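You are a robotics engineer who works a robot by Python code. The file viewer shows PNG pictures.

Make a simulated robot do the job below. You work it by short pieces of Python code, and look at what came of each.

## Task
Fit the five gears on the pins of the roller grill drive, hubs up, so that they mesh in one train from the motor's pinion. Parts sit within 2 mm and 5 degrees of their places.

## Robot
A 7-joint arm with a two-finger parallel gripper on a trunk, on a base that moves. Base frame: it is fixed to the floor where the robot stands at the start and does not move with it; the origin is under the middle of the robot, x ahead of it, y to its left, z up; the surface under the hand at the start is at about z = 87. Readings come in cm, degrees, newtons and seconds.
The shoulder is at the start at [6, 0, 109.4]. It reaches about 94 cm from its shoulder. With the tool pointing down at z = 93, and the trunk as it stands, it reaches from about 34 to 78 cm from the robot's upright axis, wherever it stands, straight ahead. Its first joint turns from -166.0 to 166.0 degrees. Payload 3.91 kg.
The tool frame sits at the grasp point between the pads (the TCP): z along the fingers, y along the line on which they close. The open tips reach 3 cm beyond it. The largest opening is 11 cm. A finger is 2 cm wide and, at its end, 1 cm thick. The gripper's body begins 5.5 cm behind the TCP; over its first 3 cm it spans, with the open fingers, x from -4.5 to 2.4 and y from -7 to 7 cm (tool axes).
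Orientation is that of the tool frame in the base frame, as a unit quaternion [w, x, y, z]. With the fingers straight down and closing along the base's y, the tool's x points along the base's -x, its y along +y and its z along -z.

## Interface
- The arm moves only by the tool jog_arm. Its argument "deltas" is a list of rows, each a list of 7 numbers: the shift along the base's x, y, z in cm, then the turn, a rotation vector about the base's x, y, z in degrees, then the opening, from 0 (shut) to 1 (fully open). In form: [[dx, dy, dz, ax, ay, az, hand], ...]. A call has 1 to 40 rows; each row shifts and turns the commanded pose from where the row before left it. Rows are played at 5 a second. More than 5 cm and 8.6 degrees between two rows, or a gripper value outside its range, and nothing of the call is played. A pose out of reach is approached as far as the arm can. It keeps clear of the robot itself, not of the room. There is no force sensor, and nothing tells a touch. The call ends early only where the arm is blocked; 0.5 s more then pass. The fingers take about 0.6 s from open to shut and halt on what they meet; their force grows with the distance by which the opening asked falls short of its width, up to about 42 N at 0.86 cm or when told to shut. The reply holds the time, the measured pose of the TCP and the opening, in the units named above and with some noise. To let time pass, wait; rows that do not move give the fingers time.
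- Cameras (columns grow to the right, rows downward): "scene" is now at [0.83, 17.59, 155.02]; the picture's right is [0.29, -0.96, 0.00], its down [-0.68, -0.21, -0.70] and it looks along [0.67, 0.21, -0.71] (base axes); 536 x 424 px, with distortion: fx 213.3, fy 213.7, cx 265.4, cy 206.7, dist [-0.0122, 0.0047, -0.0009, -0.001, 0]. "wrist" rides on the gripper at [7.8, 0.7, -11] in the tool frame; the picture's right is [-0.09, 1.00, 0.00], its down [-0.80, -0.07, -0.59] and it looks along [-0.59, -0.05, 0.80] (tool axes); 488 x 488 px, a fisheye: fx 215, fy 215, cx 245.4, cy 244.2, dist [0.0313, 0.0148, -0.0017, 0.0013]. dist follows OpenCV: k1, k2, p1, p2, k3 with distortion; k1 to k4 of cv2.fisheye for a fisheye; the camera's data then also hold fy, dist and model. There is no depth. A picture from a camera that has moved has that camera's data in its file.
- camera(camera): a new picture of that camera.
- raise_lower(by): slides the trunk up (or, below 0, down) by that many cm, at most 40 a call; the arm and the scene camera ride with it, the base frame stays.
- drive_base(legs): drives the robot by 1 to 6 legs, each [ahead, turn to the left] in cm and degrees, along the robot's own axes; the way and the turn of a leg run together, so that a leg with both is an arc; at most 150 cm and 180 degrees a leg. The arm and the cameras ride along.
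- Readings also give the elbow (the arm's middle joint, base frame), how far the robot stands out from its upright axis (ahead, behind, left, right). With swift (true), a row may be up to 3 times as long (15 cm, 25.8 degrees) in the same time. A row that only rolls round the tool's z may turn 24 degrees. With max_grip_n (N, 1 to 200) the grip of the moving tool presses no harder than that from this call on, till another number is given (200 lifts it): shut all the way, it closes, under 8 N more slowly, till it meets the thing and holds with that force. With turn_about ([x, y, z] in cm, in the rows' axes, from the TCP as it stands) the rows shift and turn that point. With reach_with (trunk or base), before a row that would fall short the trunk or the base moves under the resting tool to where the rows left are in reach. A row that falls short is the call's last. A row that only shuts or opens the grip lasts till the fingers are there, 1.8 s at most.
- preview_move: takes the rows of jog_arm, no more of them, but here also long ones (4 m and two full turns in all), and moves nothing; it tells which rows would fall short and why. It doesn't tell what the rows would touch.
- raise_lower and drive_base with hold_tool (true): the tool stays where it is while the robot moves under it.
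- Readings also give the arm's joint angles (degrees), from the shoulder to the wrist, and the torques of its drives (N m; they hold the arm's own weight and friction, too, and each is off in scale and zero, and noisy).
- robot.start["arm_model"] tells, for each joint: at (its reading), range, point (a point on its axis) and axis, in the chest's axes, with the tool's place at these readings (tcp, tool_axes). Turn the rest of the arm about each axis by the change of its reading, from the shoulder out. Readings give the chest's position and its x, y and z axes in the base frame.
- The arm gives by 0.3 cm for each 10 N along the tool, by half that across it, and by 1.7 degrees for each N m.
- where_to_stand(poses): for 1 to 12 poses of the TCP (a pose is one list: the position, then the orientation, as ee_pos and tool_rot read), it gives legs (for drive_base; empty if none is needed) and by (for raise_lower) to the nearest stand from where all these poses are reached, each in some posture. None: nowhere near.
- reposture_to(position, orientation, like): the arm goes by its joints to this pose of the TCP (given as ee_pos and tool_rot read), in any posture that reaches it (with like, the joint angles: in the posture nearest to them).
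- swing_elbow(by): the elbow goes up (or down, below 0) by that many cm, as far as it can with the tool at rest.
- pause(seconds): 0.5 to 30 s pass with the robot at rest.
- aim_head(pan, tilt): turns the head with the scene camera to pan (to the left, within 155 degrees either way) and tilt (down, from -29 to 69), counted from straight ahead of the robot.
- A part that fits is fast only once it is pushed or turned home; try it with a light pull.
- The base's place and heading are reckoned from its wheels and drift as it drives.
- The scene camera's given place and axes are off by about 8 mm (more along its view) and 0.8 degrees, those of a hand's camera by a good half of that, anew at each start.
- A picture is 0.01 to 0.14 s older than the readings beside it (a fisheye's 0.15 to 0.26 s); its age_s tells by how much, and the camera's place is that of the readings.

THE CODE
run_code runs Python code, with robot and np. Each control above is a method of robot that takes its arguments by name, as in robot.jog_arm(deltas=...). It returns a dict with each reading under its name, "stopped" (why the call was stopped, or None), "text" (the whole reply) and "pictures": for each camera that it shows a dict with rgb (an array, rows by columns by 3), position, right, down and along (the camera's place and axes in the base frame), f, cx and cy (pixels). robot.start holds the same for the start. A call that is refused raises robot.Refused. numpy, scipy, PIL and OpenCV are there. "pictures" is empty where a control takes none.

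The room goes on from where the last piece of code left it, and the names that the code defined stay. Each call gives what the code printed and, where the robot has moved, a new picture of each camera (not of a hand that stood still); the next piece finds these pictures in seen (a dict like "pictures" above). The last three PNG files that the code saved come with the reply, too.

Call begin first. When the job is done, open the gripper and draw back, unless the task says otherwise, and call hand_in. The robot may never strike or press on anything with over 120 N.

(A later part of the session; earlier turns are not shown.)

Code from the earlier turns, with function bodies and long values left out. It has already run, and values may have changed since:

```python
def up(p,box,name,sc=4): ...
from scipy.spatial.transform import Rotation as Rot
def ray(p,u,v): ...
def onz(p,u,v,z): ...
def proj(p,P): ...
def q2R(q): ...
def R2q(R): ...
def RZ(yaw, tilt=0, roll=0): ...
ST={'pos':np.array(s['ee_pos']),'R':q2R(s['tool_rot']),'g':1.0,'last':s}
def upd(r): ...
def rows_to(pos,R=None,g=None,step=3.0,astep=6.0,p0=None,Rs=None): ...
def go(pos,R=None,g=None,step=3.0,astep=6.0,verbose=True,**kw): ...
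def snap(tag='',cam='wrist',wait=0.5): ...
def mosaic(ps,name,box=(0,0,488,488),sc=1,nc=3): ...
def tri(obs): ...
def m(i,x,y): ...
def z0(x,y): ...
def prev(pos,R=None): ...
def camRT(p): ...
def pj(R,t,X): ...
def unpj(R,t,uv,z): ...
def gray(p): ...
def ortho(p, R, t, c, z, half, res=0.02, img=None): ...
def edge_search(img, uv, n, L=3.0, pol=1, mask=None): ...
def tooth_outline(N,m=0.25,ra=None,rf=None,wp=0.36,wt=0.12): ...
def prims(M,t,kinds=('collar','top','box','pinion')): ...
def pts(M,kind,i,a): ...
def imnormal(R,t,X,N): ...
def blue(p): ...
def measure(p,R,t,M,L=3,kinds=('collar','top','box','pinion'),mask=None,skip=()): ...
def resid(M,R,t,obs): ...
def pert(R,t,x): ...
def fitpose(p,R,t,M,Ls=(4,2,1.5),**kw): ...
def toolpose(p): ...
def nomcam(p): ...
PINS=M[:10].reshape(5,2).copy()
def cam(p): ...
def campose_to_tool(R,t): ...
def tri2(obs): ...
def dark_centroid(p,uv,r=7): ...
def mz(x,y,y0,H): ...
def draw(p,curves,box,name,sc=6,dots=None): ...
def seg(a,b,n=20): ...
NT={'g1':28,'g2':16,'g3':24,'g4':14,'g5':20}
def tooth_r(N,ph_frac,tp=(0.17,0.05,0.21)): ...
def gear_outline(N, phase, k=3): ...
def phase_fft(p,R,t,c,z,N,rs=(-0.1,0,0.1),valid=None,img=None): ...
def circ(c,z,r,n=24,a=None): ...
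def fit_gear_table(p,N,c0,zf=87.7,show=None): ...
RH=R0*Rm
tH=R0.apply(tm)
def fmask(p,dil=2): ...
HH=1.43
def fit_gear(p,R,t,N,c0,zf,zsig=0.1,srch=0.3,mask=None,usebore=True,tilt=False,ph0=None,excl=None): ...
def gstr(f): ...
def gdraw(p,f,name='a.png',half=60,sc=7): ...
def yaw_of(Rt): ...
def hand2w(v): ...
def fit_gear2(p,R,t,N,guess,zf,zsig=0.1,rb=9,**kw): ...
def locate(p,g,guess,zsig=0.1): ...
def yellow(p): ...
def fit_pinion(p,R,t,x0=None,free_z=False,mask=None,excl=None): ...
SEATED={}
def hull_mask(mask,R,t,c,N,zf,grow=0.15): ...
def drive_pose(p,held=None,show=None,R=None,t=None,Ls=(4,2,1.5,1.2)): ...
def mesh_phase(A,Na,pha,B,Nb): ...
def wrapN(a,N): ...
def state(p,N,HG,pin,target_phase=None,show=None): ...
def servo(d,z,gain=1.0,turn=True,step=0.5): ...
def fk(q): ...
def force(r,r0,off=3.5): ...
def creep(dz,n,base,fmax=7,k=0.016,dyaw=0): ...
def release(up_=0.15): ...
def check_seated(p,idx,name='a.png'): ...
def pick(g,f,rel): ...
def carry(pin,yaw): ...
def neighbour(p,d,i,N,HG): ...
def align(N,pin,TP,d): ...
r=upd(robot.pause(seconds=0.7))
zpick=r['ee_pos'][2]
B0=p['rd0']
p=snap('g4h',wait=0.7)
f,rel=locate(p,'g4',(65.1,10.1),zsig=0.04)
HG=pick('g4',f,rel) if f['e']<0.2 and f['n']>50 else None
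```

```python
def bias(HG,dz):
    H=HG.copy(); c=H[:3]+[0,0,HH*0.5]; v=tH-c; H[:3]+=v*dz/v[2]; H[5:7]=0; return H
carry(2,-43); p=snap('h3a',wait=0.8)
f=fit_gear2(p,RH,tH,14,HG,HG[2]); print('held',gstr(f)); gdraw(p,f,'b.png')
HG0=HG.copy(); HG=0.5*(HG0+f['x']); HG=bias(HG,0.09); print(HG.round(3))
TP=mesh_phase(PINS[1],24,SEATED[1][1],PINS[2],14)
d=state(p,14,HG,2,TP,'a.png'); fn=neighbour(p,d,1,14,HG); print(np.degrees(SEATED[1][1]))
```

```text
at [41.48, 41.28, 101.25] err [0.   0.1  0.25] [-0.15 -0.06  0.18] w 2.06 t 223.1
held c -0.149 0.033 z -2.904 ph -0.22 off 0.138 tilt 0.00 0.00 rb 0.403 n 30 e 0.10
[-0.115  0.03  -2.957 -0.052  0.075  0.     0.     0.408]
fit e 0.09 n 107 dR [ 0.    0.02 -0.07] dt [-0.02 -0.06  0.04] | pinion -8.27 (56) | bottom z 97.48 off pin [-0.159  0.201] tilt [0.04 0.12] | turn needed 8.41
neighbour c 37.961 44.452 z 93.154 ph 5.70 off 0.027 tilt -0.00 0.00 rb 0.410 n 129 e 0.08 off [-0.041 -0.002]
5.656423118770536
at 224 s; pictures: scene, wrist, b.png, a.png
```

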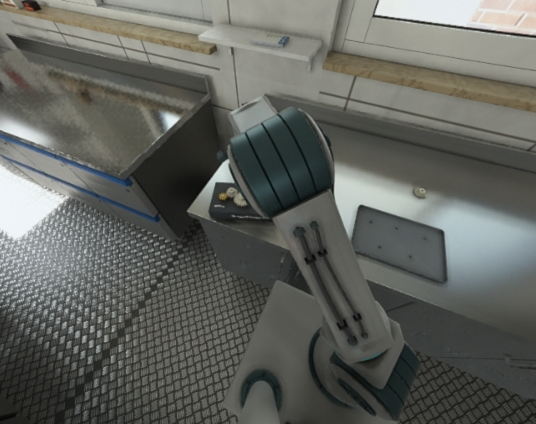

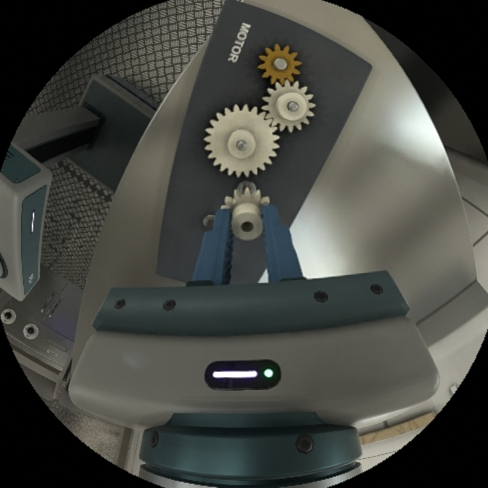

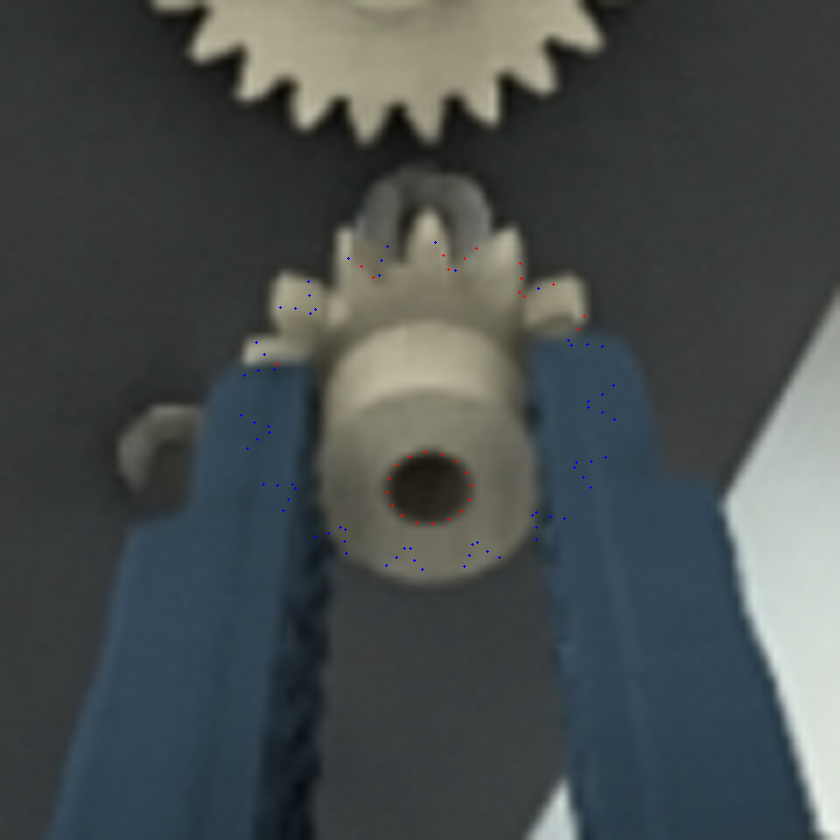

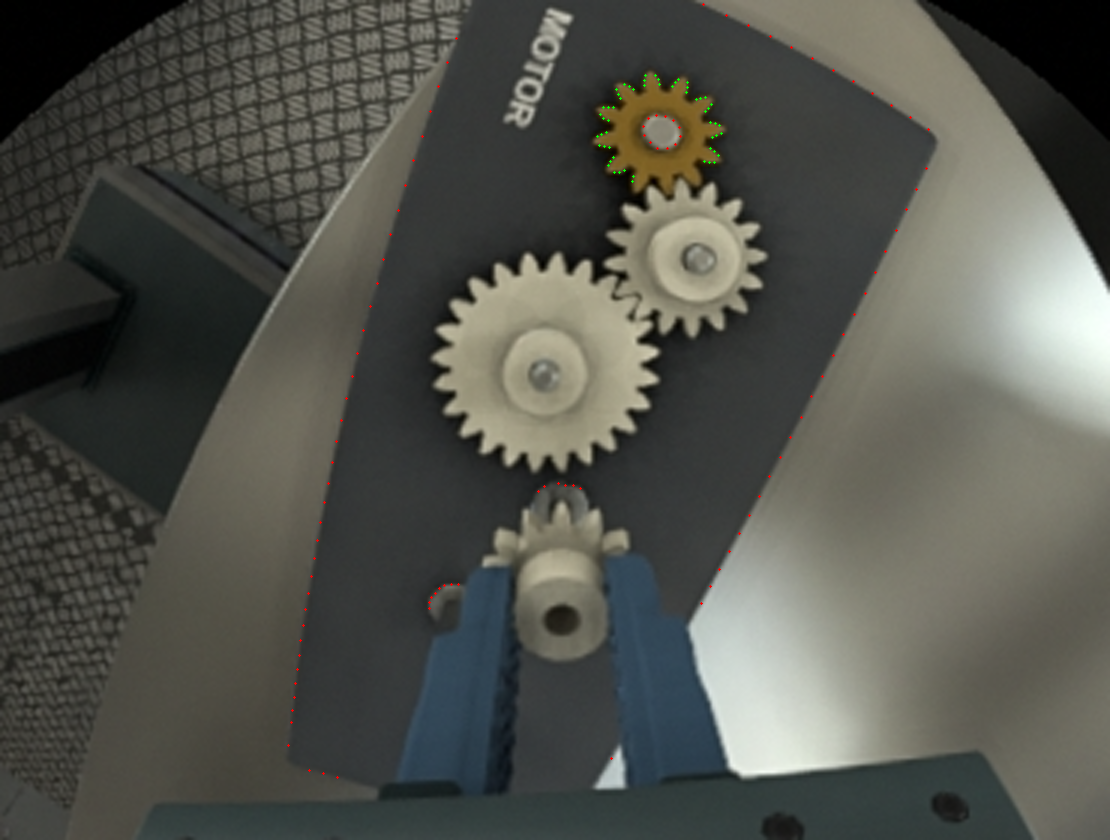

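```python
HG=bias(HG0,0.11); print(HG.round(3))
d=state(p,14,HG,2,TP)
go(ST['pos'],Rot.from_euler('z',d['dph'],degrees=True)*ST['R']); p=snap('h3b',wait=0.6); d=state(p,14,HG,2,TP)
p,d=align(14,2,TP,d); BASE=p['rd0']; up(p,(190,115,330,255),'a.png',7)
```

```text
[-0.039  0.024 -3.079 -0.099  0.012  0.     0.     0.413]
fit e 0.09 n 107 dR [ 0.    0.02 -0.07] dt [-0.02 -0.06  0.04] | pinion -8.27 (56) | bottom z 97.36 off pin [-0.107  0.145] tilt [0.04 0.12] | turn needed 11.14
at [41.44, 41.4, 101.19] err [-0.04  0.22  0.19] [-0.11  0.03 -0.05] w 2.06 t 224.8
fit e 0.11 n 139 dR [-0.01 -0.03 -0.05] dt [ 0.02 -0.08 -0.04] | pinion -8.24 (57) | bottom z 97.24 off pin [-0.098  0.18 ] tilt [0.02 0.13] | turn needed 0.30
at [41.59, 41.04, 99.74] err [0.01 0.04 0.08] [0.   0.   0.12] w 2.06 t 226.3
fit e 0.12 n 122 dR [-0.04 -0.01 -0.08] dt [-0.   -0.03  0.04] | pinion -8.37 (56) | bottom z 95.89 off pin [ 0.041 -0.108] tilt [-0.02  0.13] | turn needed -0.19
at [41.57, 41.23, 99.31] err [0.03 0.14 0.09] [-0.11  0.03  0.12] w 2.06 t 227.5
fit e 0.12 n 122 dR [-0.02 -0.02 -0.06] dt [-0.01 -0.04  0.01] | pinion -8.29 (56) | bottom z 95.47 off pin [ 0.004 -0.003] tilt [0.01 0.15] | turn needed -0.20
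at 228 s; pictures: scene, wrist, a.png
```

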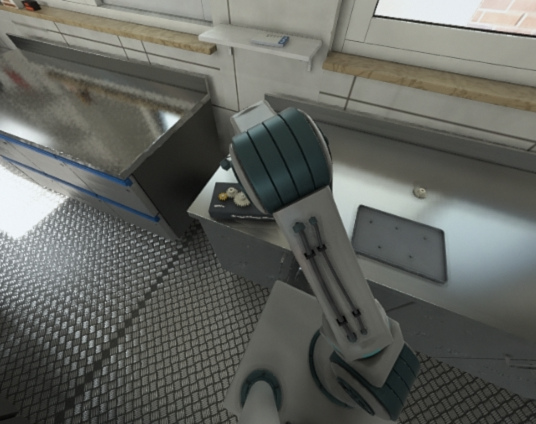

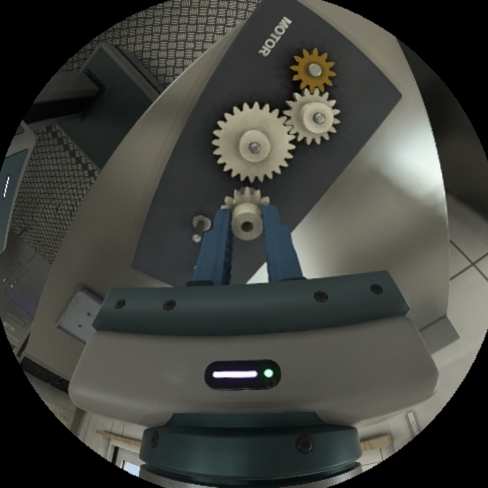

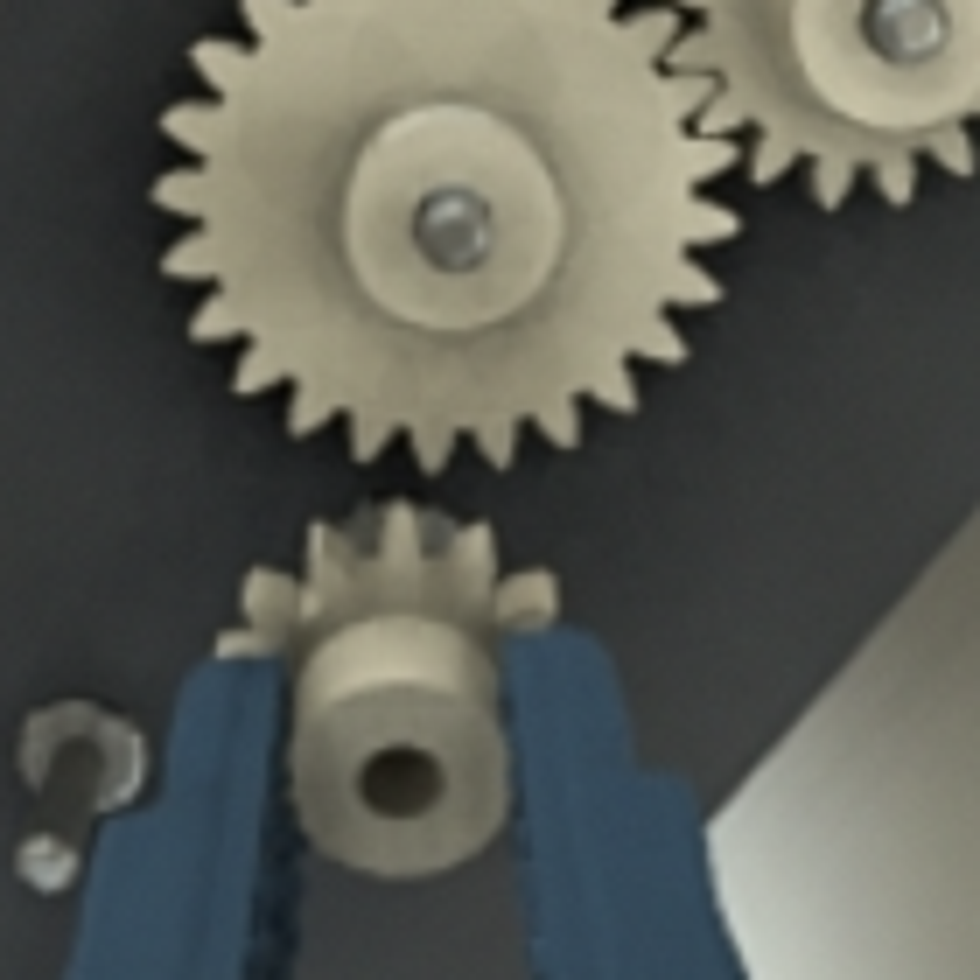

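```python
ok=creep(0.25,8,BASE,fmax=5,k=0.012)
p=snap('h3c',wait=0.5); d=state(p,14,HG,2,TP); up(p,(190,115,330,255),'b.png',7)
if ok and abs(d['dph'])<0.6 and d['bot'][2]<93.8:
    ok=creep(0.2,7,BASE,fmax=2.8,k=0.012)
    p=snap('h3d',wait=0.5); d=state(p,14,HG,2,TP); up(p,(190,115,330,255),'a.png',7)
```

```text
cmd z 98.97 read [41.48, 41.29, 99.08] F [-0.2  0.1  0.8] tz 0.01
cmd z 98.72 read [41.46, 41.21, 98.78] F [-0.   0.1  0.4] tz 0.02
cmd z 98.47 read [41.57, 41.24, 98.7] F [ 1.6 -0.9  3.5] tz 0.03
cmd z 98.22 read [41.66, 41.16, 98.61] F [ 1.8 -2.4  6.9] tz 0.01
stop on force
fit e 0.14 n 112 dR [-0.01 -0.11 -0.02] dt [-0.07  0.01 -0.  ] | pinion -8.24 (56) | bottom z 94.51 off pin [ 0.041 -0.039] tilt [-0.22  0.33] | turn needed -0.14
at 234 s; pictures: scene, wrist, b.png
```

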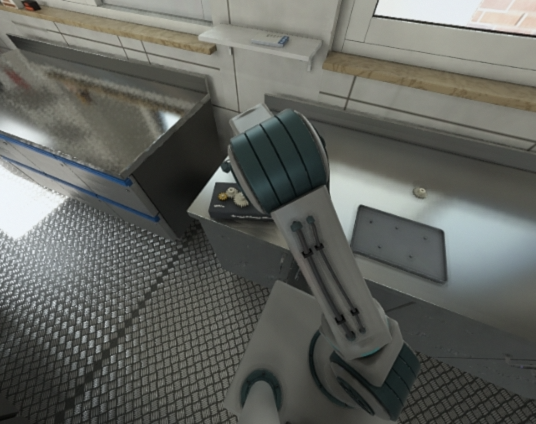

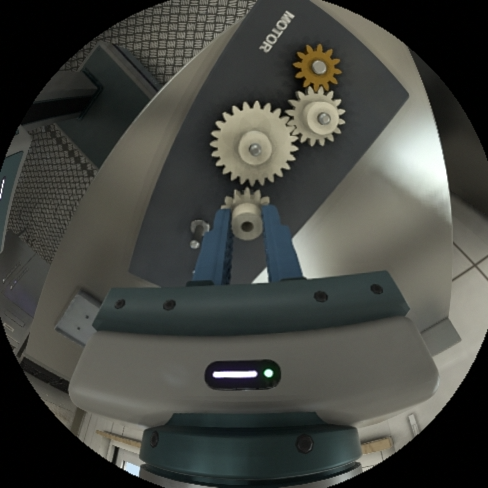

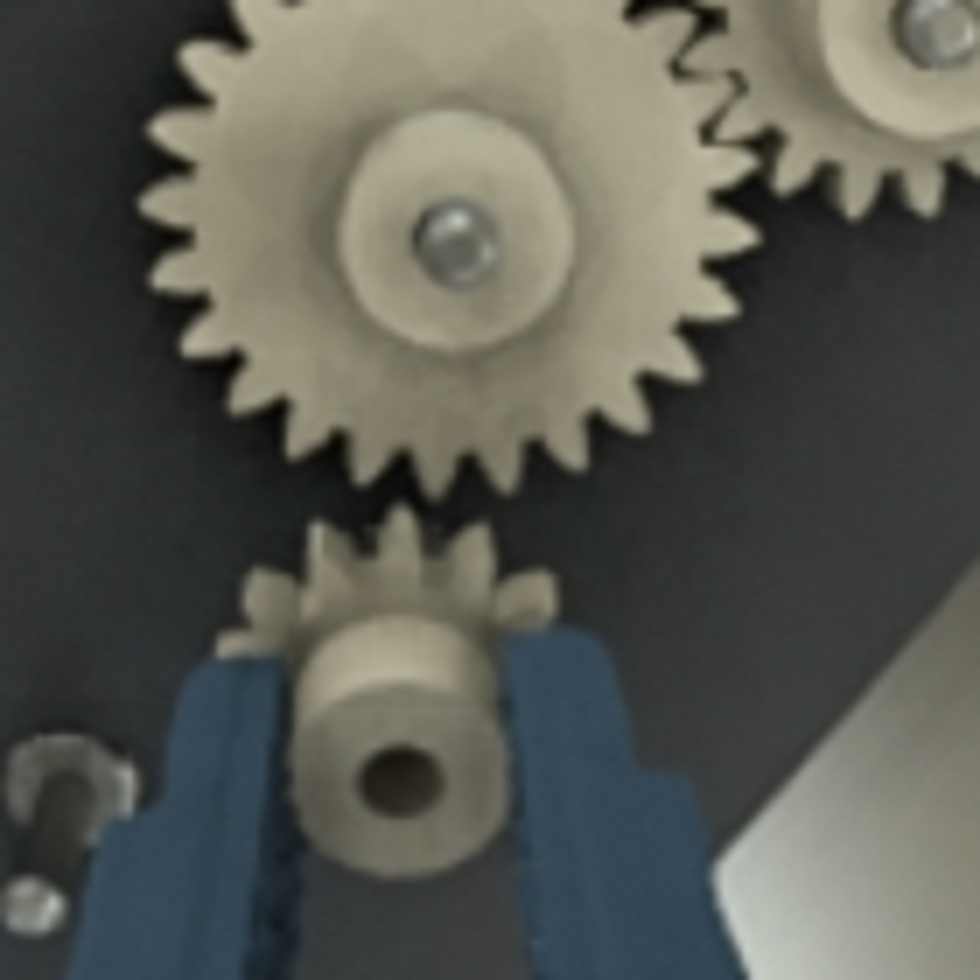

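```python
for k in range(4):
    F,_=force(ST['last'],BASE)
    if F[2]<2 and np.linalg.norm(F[:2])<1.5: break
    creep(0.0,1,BASE,fmax=10,k=0.022)
p=snap('h3e',wait=0.5); d=state(p,14,HG,2,TP)
```

```text
cmd z 98.22 read [41.68, 41.04, 98.36] F [ 1.1 -2.9  0.9] tz 0.00
cmd z 98.22 read [41.69, 41.03, 98.35] F [ 0.4 -1.2  0.9] tz 0.00
fit e 0.12 n 113 dR [-0.    0.   -0.03] dt [-0.06  0.02  0.04] | pinion -8.29 (56) | bottom z 94.49 off pin [ 0.053 -0.031] tilt [0.   0.26] | turn needed -0.20
at 236 s; pictures: scene, wrist
```

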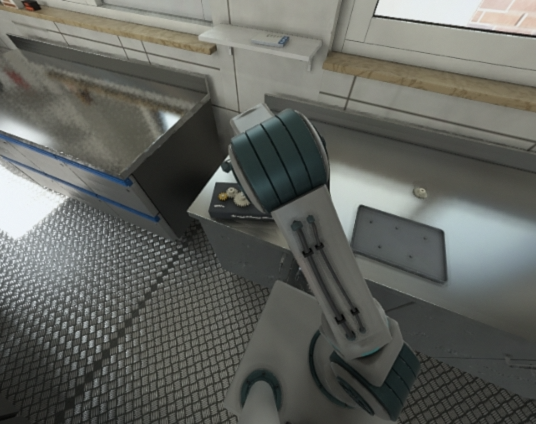

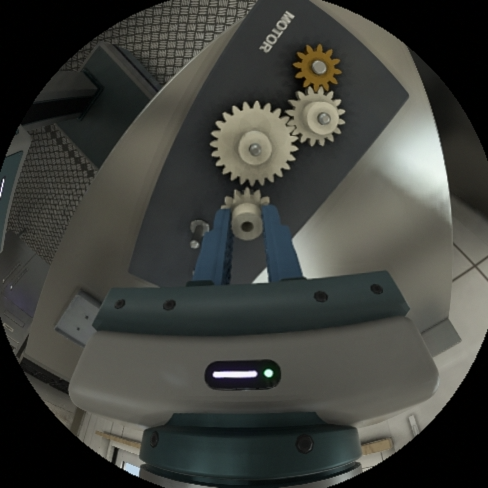

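```python
ok=creep(0.25,4,BASE,fmax=5,k=0.012)
p=snap('h3f',wait=0.5); d=state(p,14,HG,2,TP); up(p,(190,115,330,255),'b.png',7)
if ok and abs(d['dph'])<0.6 and d['bot'][2]<93.8:
    ok=creep(0.2,8,BASE,fmax=3.2,k=0.012)
    p=snap('h3g',wait=0.5); d=state(p,14,HG,2,TP); up(p,(190,115,330,255),'a.png',7)
```

```text
cmd z 97.97 read [41.49, 41.13, 98.08] F [ 0.5 -0.6  0.6] tz -0.02
cmd z 97.72 read [41.5, 41.14, 97.83] F [ 0.3 -0.8  0.4] tz 0.04
cmd z 97.47 read [41.63, 41.15, 97.56] F [ 0.3 -0.4 -0.2] tz 0.02
cmd z 97.22 read [41.61, 41.14, 97.46] F [ 0.1 -0.4  0.3] tz 0.00
fit e 0.11 n 104 dR [-0.06 -0.05 -0.08] dt [-0.03 -0.04  0.02] | pinion -8.31 (56) | bottom z 93.58 off pin [ 0.044 -0.042] tilt [0.03 0.26] | turn needed -0.19
cmd z 97.02 read [41.65, 41.09, 97.32] F [ 0.  -0.4  0.3] tz 0.02
cmd z 96.82 read [41.54, 41.17, 97.04] F [ 0.1 -0.6  0.4] tz 0.00
cmd z 96.62 read [41.56, 41.13, 96.87] F [ 1.4 -0.2  1.4] tz 0.02
cmd z 96.42 read [41.63, 41.17, 96.55] F [ 0.5 -0.6  0.4] tz 0.01
cmd z 96.22 read [41.64, 41.1, 96.47] F [ 0.2 -0.6  0.7] tz 0.03
cmd z 96.02 read [41.64, 41.1, 96.33] F [2.1 0.1 1.7] tz 0.03
cmd z 95.82 read [41.64, 41.19, 96.14] F [ 0.3 -0.7  4.6] tz 0.02
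stop on force
fit e 0.13 n 94 dR [-0.03  0.   -0.09] dt [-0.01 -0.07 -0.  ] | pinion -8.35 (56) | bottom z 92.26 off pin [ 0.042 -0.042] tilt [0.05 0.19] | turn needed -0.20
at 249 s; pictures: scene, wrist, b.png, a.png
```

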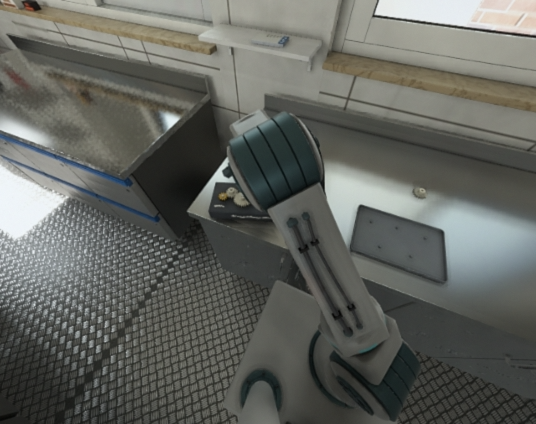

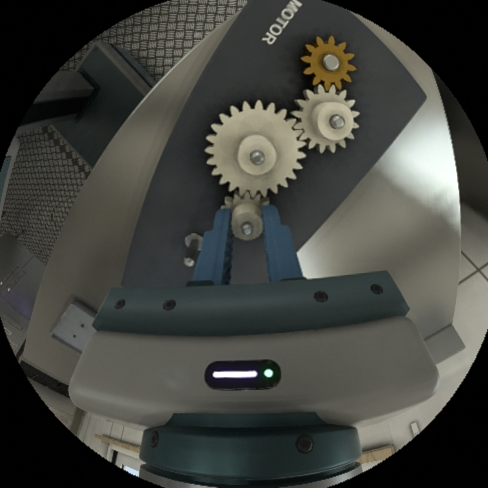

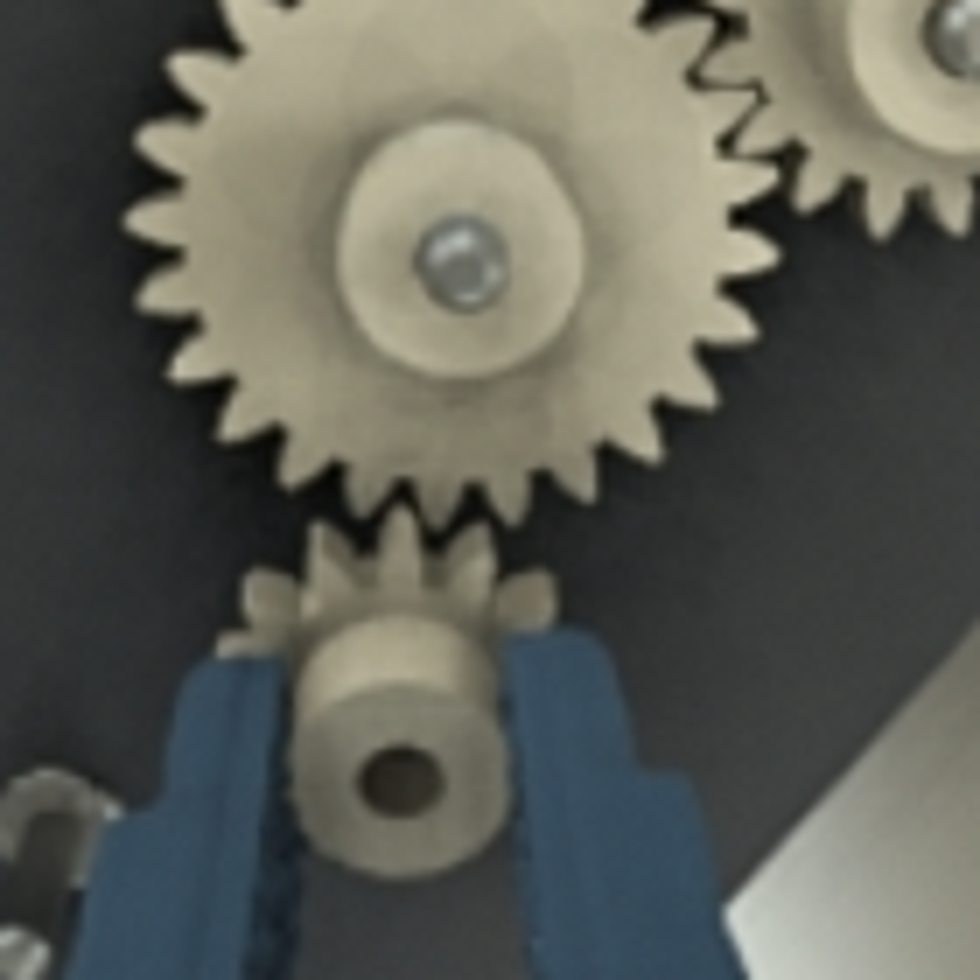

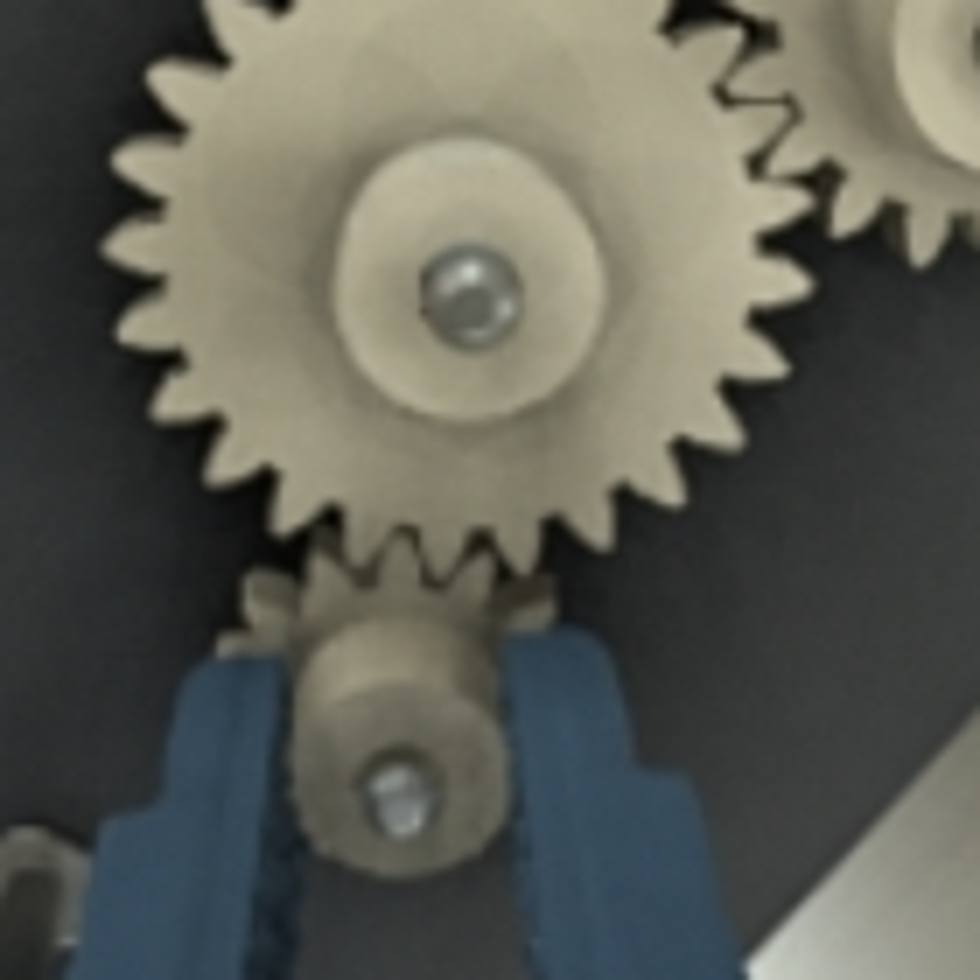

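```python
release(0.12)
SEATED[2]=(14,TP)
go([PINS[2][0]+6,PINS[2][1]+2,101],RZ(15),g=1.0); p=snap('s3',wait=0.7)
d,out=check_seated(p,[0,1,2],'b.png')
for i in out: SEATED[i]=(SEATED[i][0],out[i]['x'][3])
go([58,33,102],RZ(20),g=0.5)
go([70.3,28.7,98],RZ(20))
go([70.3,28.7,94],RZ(20)); p=snap('g1c',wait=0.7)
f,rel=locate(p,'g1',(67.66,27.7)); gdraw(p,f);
```

```text
w 3.12
at [41.62, 41.03, 98.53] err [-0.09  0.13  0.09] [-0.25 -0.05  0.12] w 3.12 t 252.2
at [41.58, 41.0, 101.13] err [-0.13  0.1   0.19] [-0.25 -0.05  0.12] w 6.58 t 253.1
at [47.38, 43.33, 101.2] err [-0.1   0.15  0.2 ] [-0.36  0.07  0.06] w 10.98 t 255.1
pose e 0.11 n 166 [-0.01  0.02  0.06] pinion -8.39
pin 1 c 38.713 49.365 z 93.328 ph 4.26 off 0.002 tilt -0.00 0.00 rb 0.410 n 62 e 0.06 off [-0.025 -0.059] dphase -0.03
pin 2 c 37.957 44.484 z 92.983 ph 5.68 off 0.033 tilt 0.00 0.00 rb 0.410 n 114 e 0.05 off [-0.045  0.029] dphase 0.02
pin 3 c 41.449 41.155 z 93.265 ph -11.06 off 0.012 tilt -0.00 -0.00 rb 0.410 n 69 e 0.08 off [-0.029 -0.025] dphase 0.45
at [57.82, 33.27, 102.24] err [-0.18  0.27  0.24] [-0.02  0.11 -0.08] w 6.79 t 257.3
at [70.13, 28.88, 98.37] err [-0.17  0.18  0.37] [-0.02  0.11 -0.08] w 5.47 t 258.9
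at [70.11, 29.14, 94.14] err [-0.19  0.44  0.14] [-0.02  0.11 -0.08] w 5.47 t 259.7
g1 c 67.665 27.734 z 87.706 ph -4.68 off 0.027 tilt 0.00 0.00 rb 0.413 n 170 e 0.10 | in hand frame [-2.85 -0.47 -6.51]
at 260 s; pictures: scene, wrist, b.png, a.png
```

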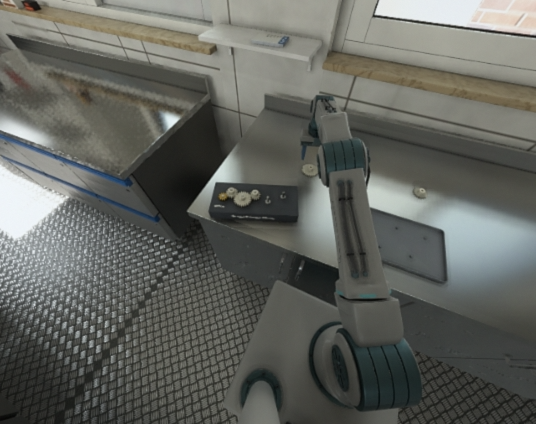

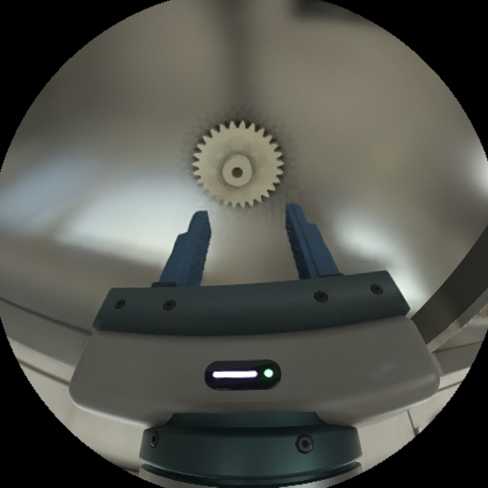

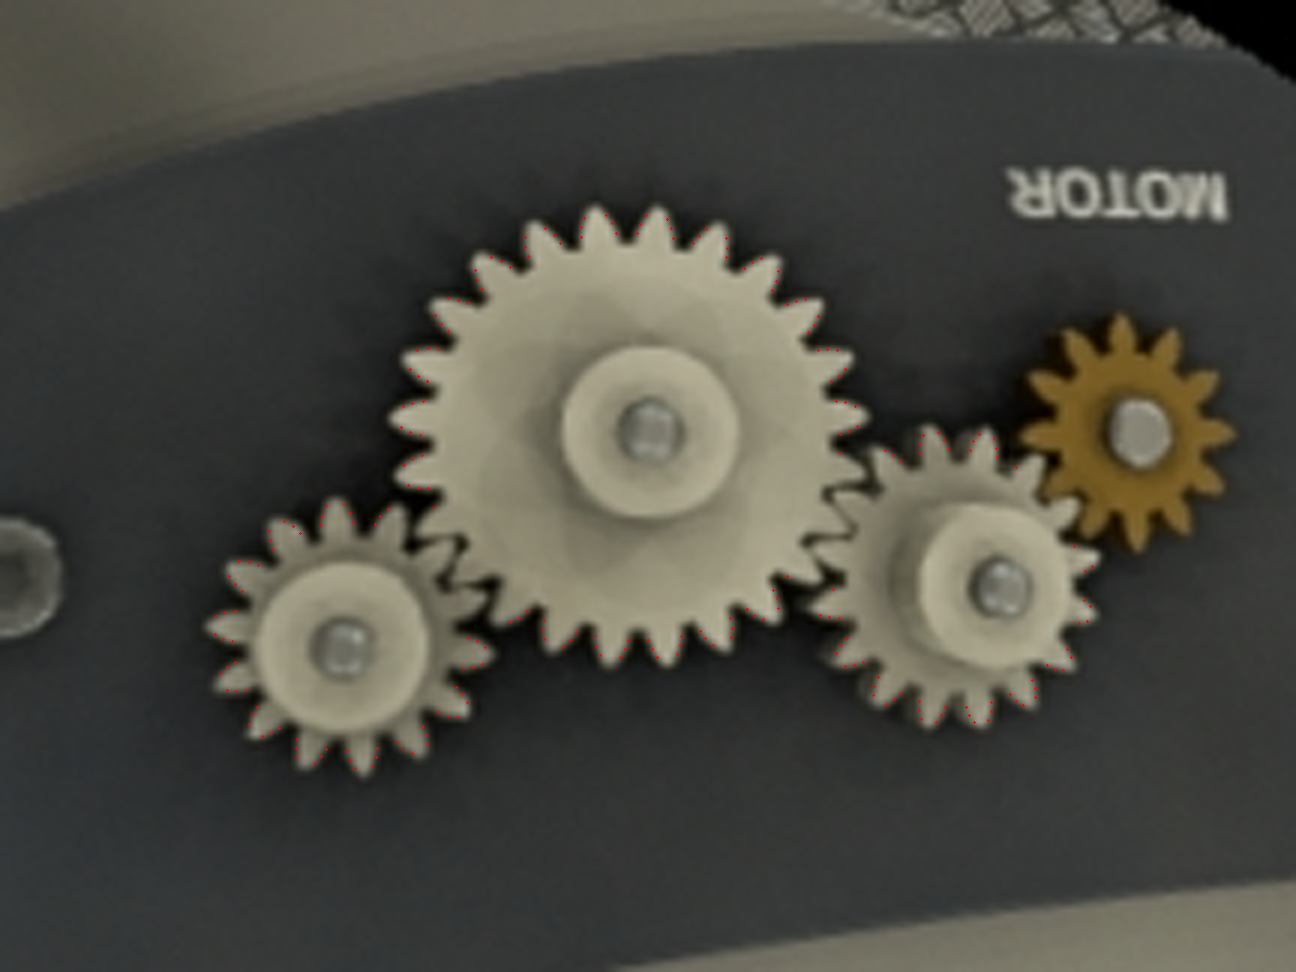

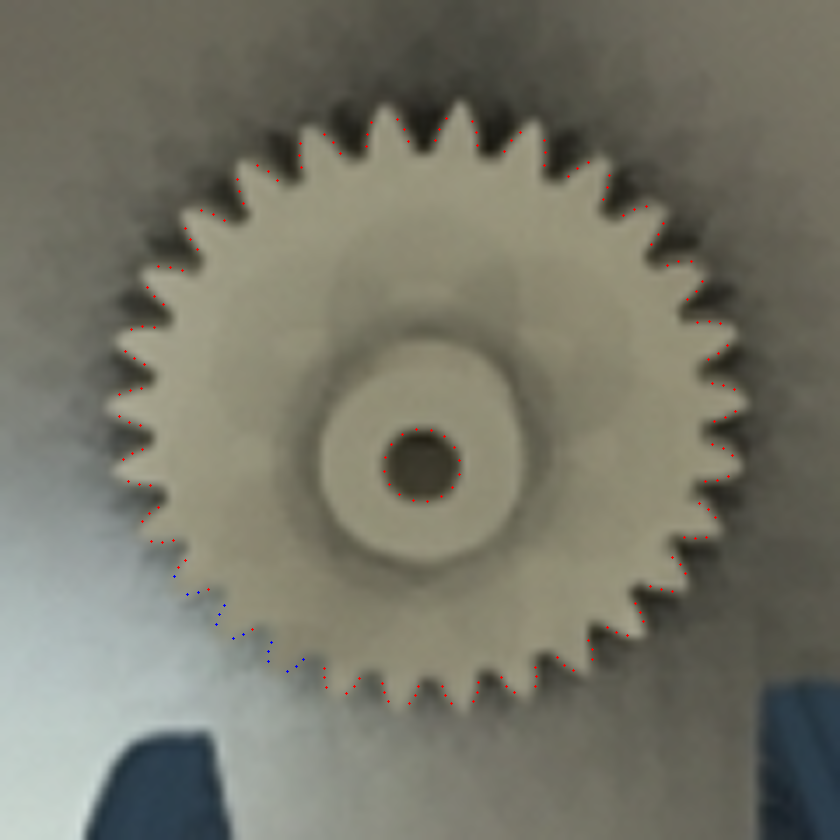

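```python
def pick(g,f,rel,clear=3.2):
    go(ST['pos']+hand2w([rel[0],rel[1],rel[2]+5.0]),g=0.38,step=1.0); p=snap(g+'_pre',wait=0.7)
    f,rel=locate(p,g,f['x'])
    if np.hypot(*rel[:2])>0.5 or f['e']>0.25: gdraw(p,f); print('not centred'); return None
    go(ST['pos']+hand2w([rel[0],rel[1],rel[2]+clear]),step=0.5); p=snap(g+'_low',wait=0.7)
    f,rel=locate(p,g,f['x']); gdraw(p,f,'b.png')
    if np.hypot(*rel[:2])>0.3 or f['e']>0.25: print('not centred'); return None
    if abs(rel[1])>0.07: go(ST['pos']+hand2w([rel[0],rel[1],0])); upd(robot.pause(seconds=0.5))
    upd(robot.jog_arm(deltas=[[0,0,0,0,0,0,0.0]],max_grip_n=28)); ST['g']=0.0
    p=snap(g+'_held',wait=0.8); print('width',p['rd0']['gripper_width'],p['rd0']['ee_pos'])
    f=fit_gear2(p,RH,tH,NT[g],(0,0),rel[2]); print('held',gstr(f)); gdraw(p,f)
    return f['x'].copy()
HG0=pick('g1',f,rel)
```

```text
at [67.56, 27.52, 92.77] err [-0.22  0.23  0.28] [ 0.11  0.02 -0.08] w 4.17 t 261.7
g1 c 67.561 27.724 z 87.721 ph -4.74 off 0.019 tilt -0.00 0.00 rb 0.411 n 133 e 0.10 | in hand frame [ 0.13  0.19 -4.98]
at [67.68, 27.9, 90.92] err [-0.15  0.39  0.21] [-0.02  0.11 -0.08] w 4.17 t 263.5
g1 c 67.788 27.704 z 87.649 ph -4.66 off 0.027 tilt -0.00 0.00 rb 0.412 n 114 e 0.12 | in hand frame [ 0.04 -0.16 -3.31]
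at [67.74, 27.66, 90.94] err [-0.18  0.28  0.23] [-0.02  0.11 -0.08] w 4.17 t 264.7
width 2.08 [67.71, 27.72, 90.91]
held c -0.007 0.018 z -3.275 ph 1.18 off 0.033 tilt -0.00 -0.00 rb 0.401 n 124 e 0.12
at 267 s; pictures: scene, wrist, b.png, a.png
```

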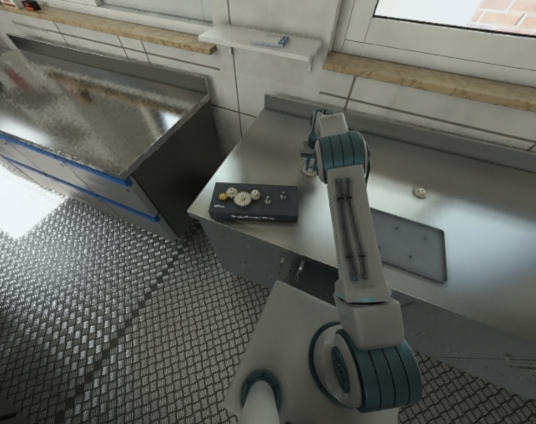

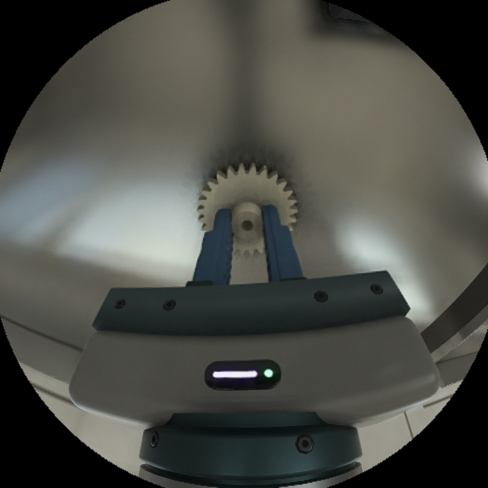

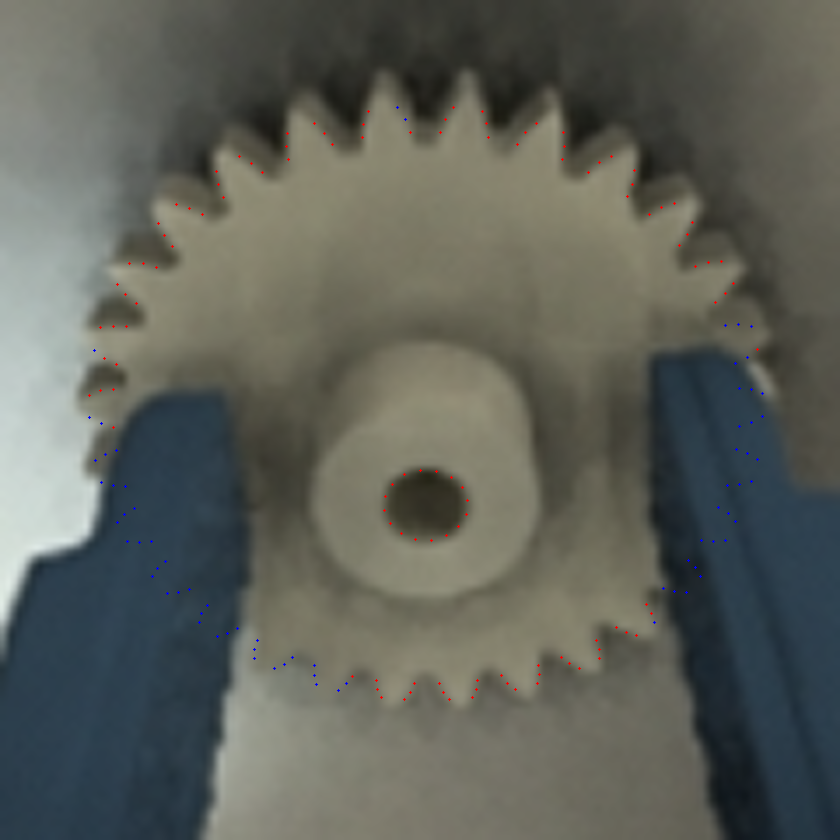

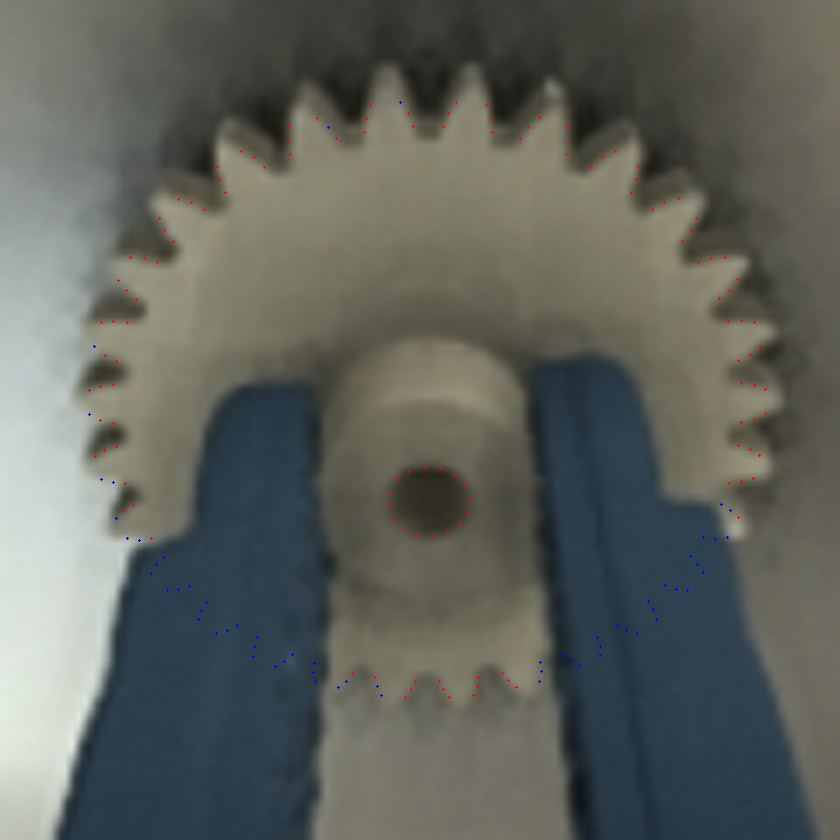

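```python
carry(3,-50); p=snap('h4a',wait=0.8)
f=fit_gear(p,RH,tH,28,HG0,HG0[2],ph0=HG0[3]); print('held',gstr(f)); gdraw(p,f,'b.png')
HG=0.5*(HG0+f['x']); HG=bias(HG,-3.02-HG[2]); print(HG.round(3))
TP=mesh_phase(PINS[2],14,SEATED[2][1],PINS[3],28)
d=state(p,28,HG,3,TP,'a.png'); fn=neighbour(p,d,2,28,HG); print(np.degrees(SEATED[2][1]))
```

```text
at [40.95, 36.16, 101.3] err [-0.23  0.23  0.3 ] [0.05 0.1  0.05] w 2.08 t 273.3
held c -0.066 0.018 z -3.173 ph 1.14 off 0.023 tilt -0.00 -0.00 rb 0.407 n 120 e 0.10
[-0.155  0.027 -3.02   0.02   0.028  0.     0.     0.404]
fit e 0.08 n 81 dR [-0.04  0.03 -0.05] dt [ 0.02 -0.03 -0.  ] | pinion -8.02 (23) | bottom z 97.47 off pin [-0.259  0.309] tilt [0.13 0.03] | turn needed -2.01
neighbour c 41.430 41.178 z 93.204 ph -11.67 off 0.031 tilt 0.00 -0.00 rb 0.410 n 56 e 0.19 off [-0.047 -0.001]
-11.058130816046907
at 274 s; pictures: scene, wrist, b.png, a.png
```

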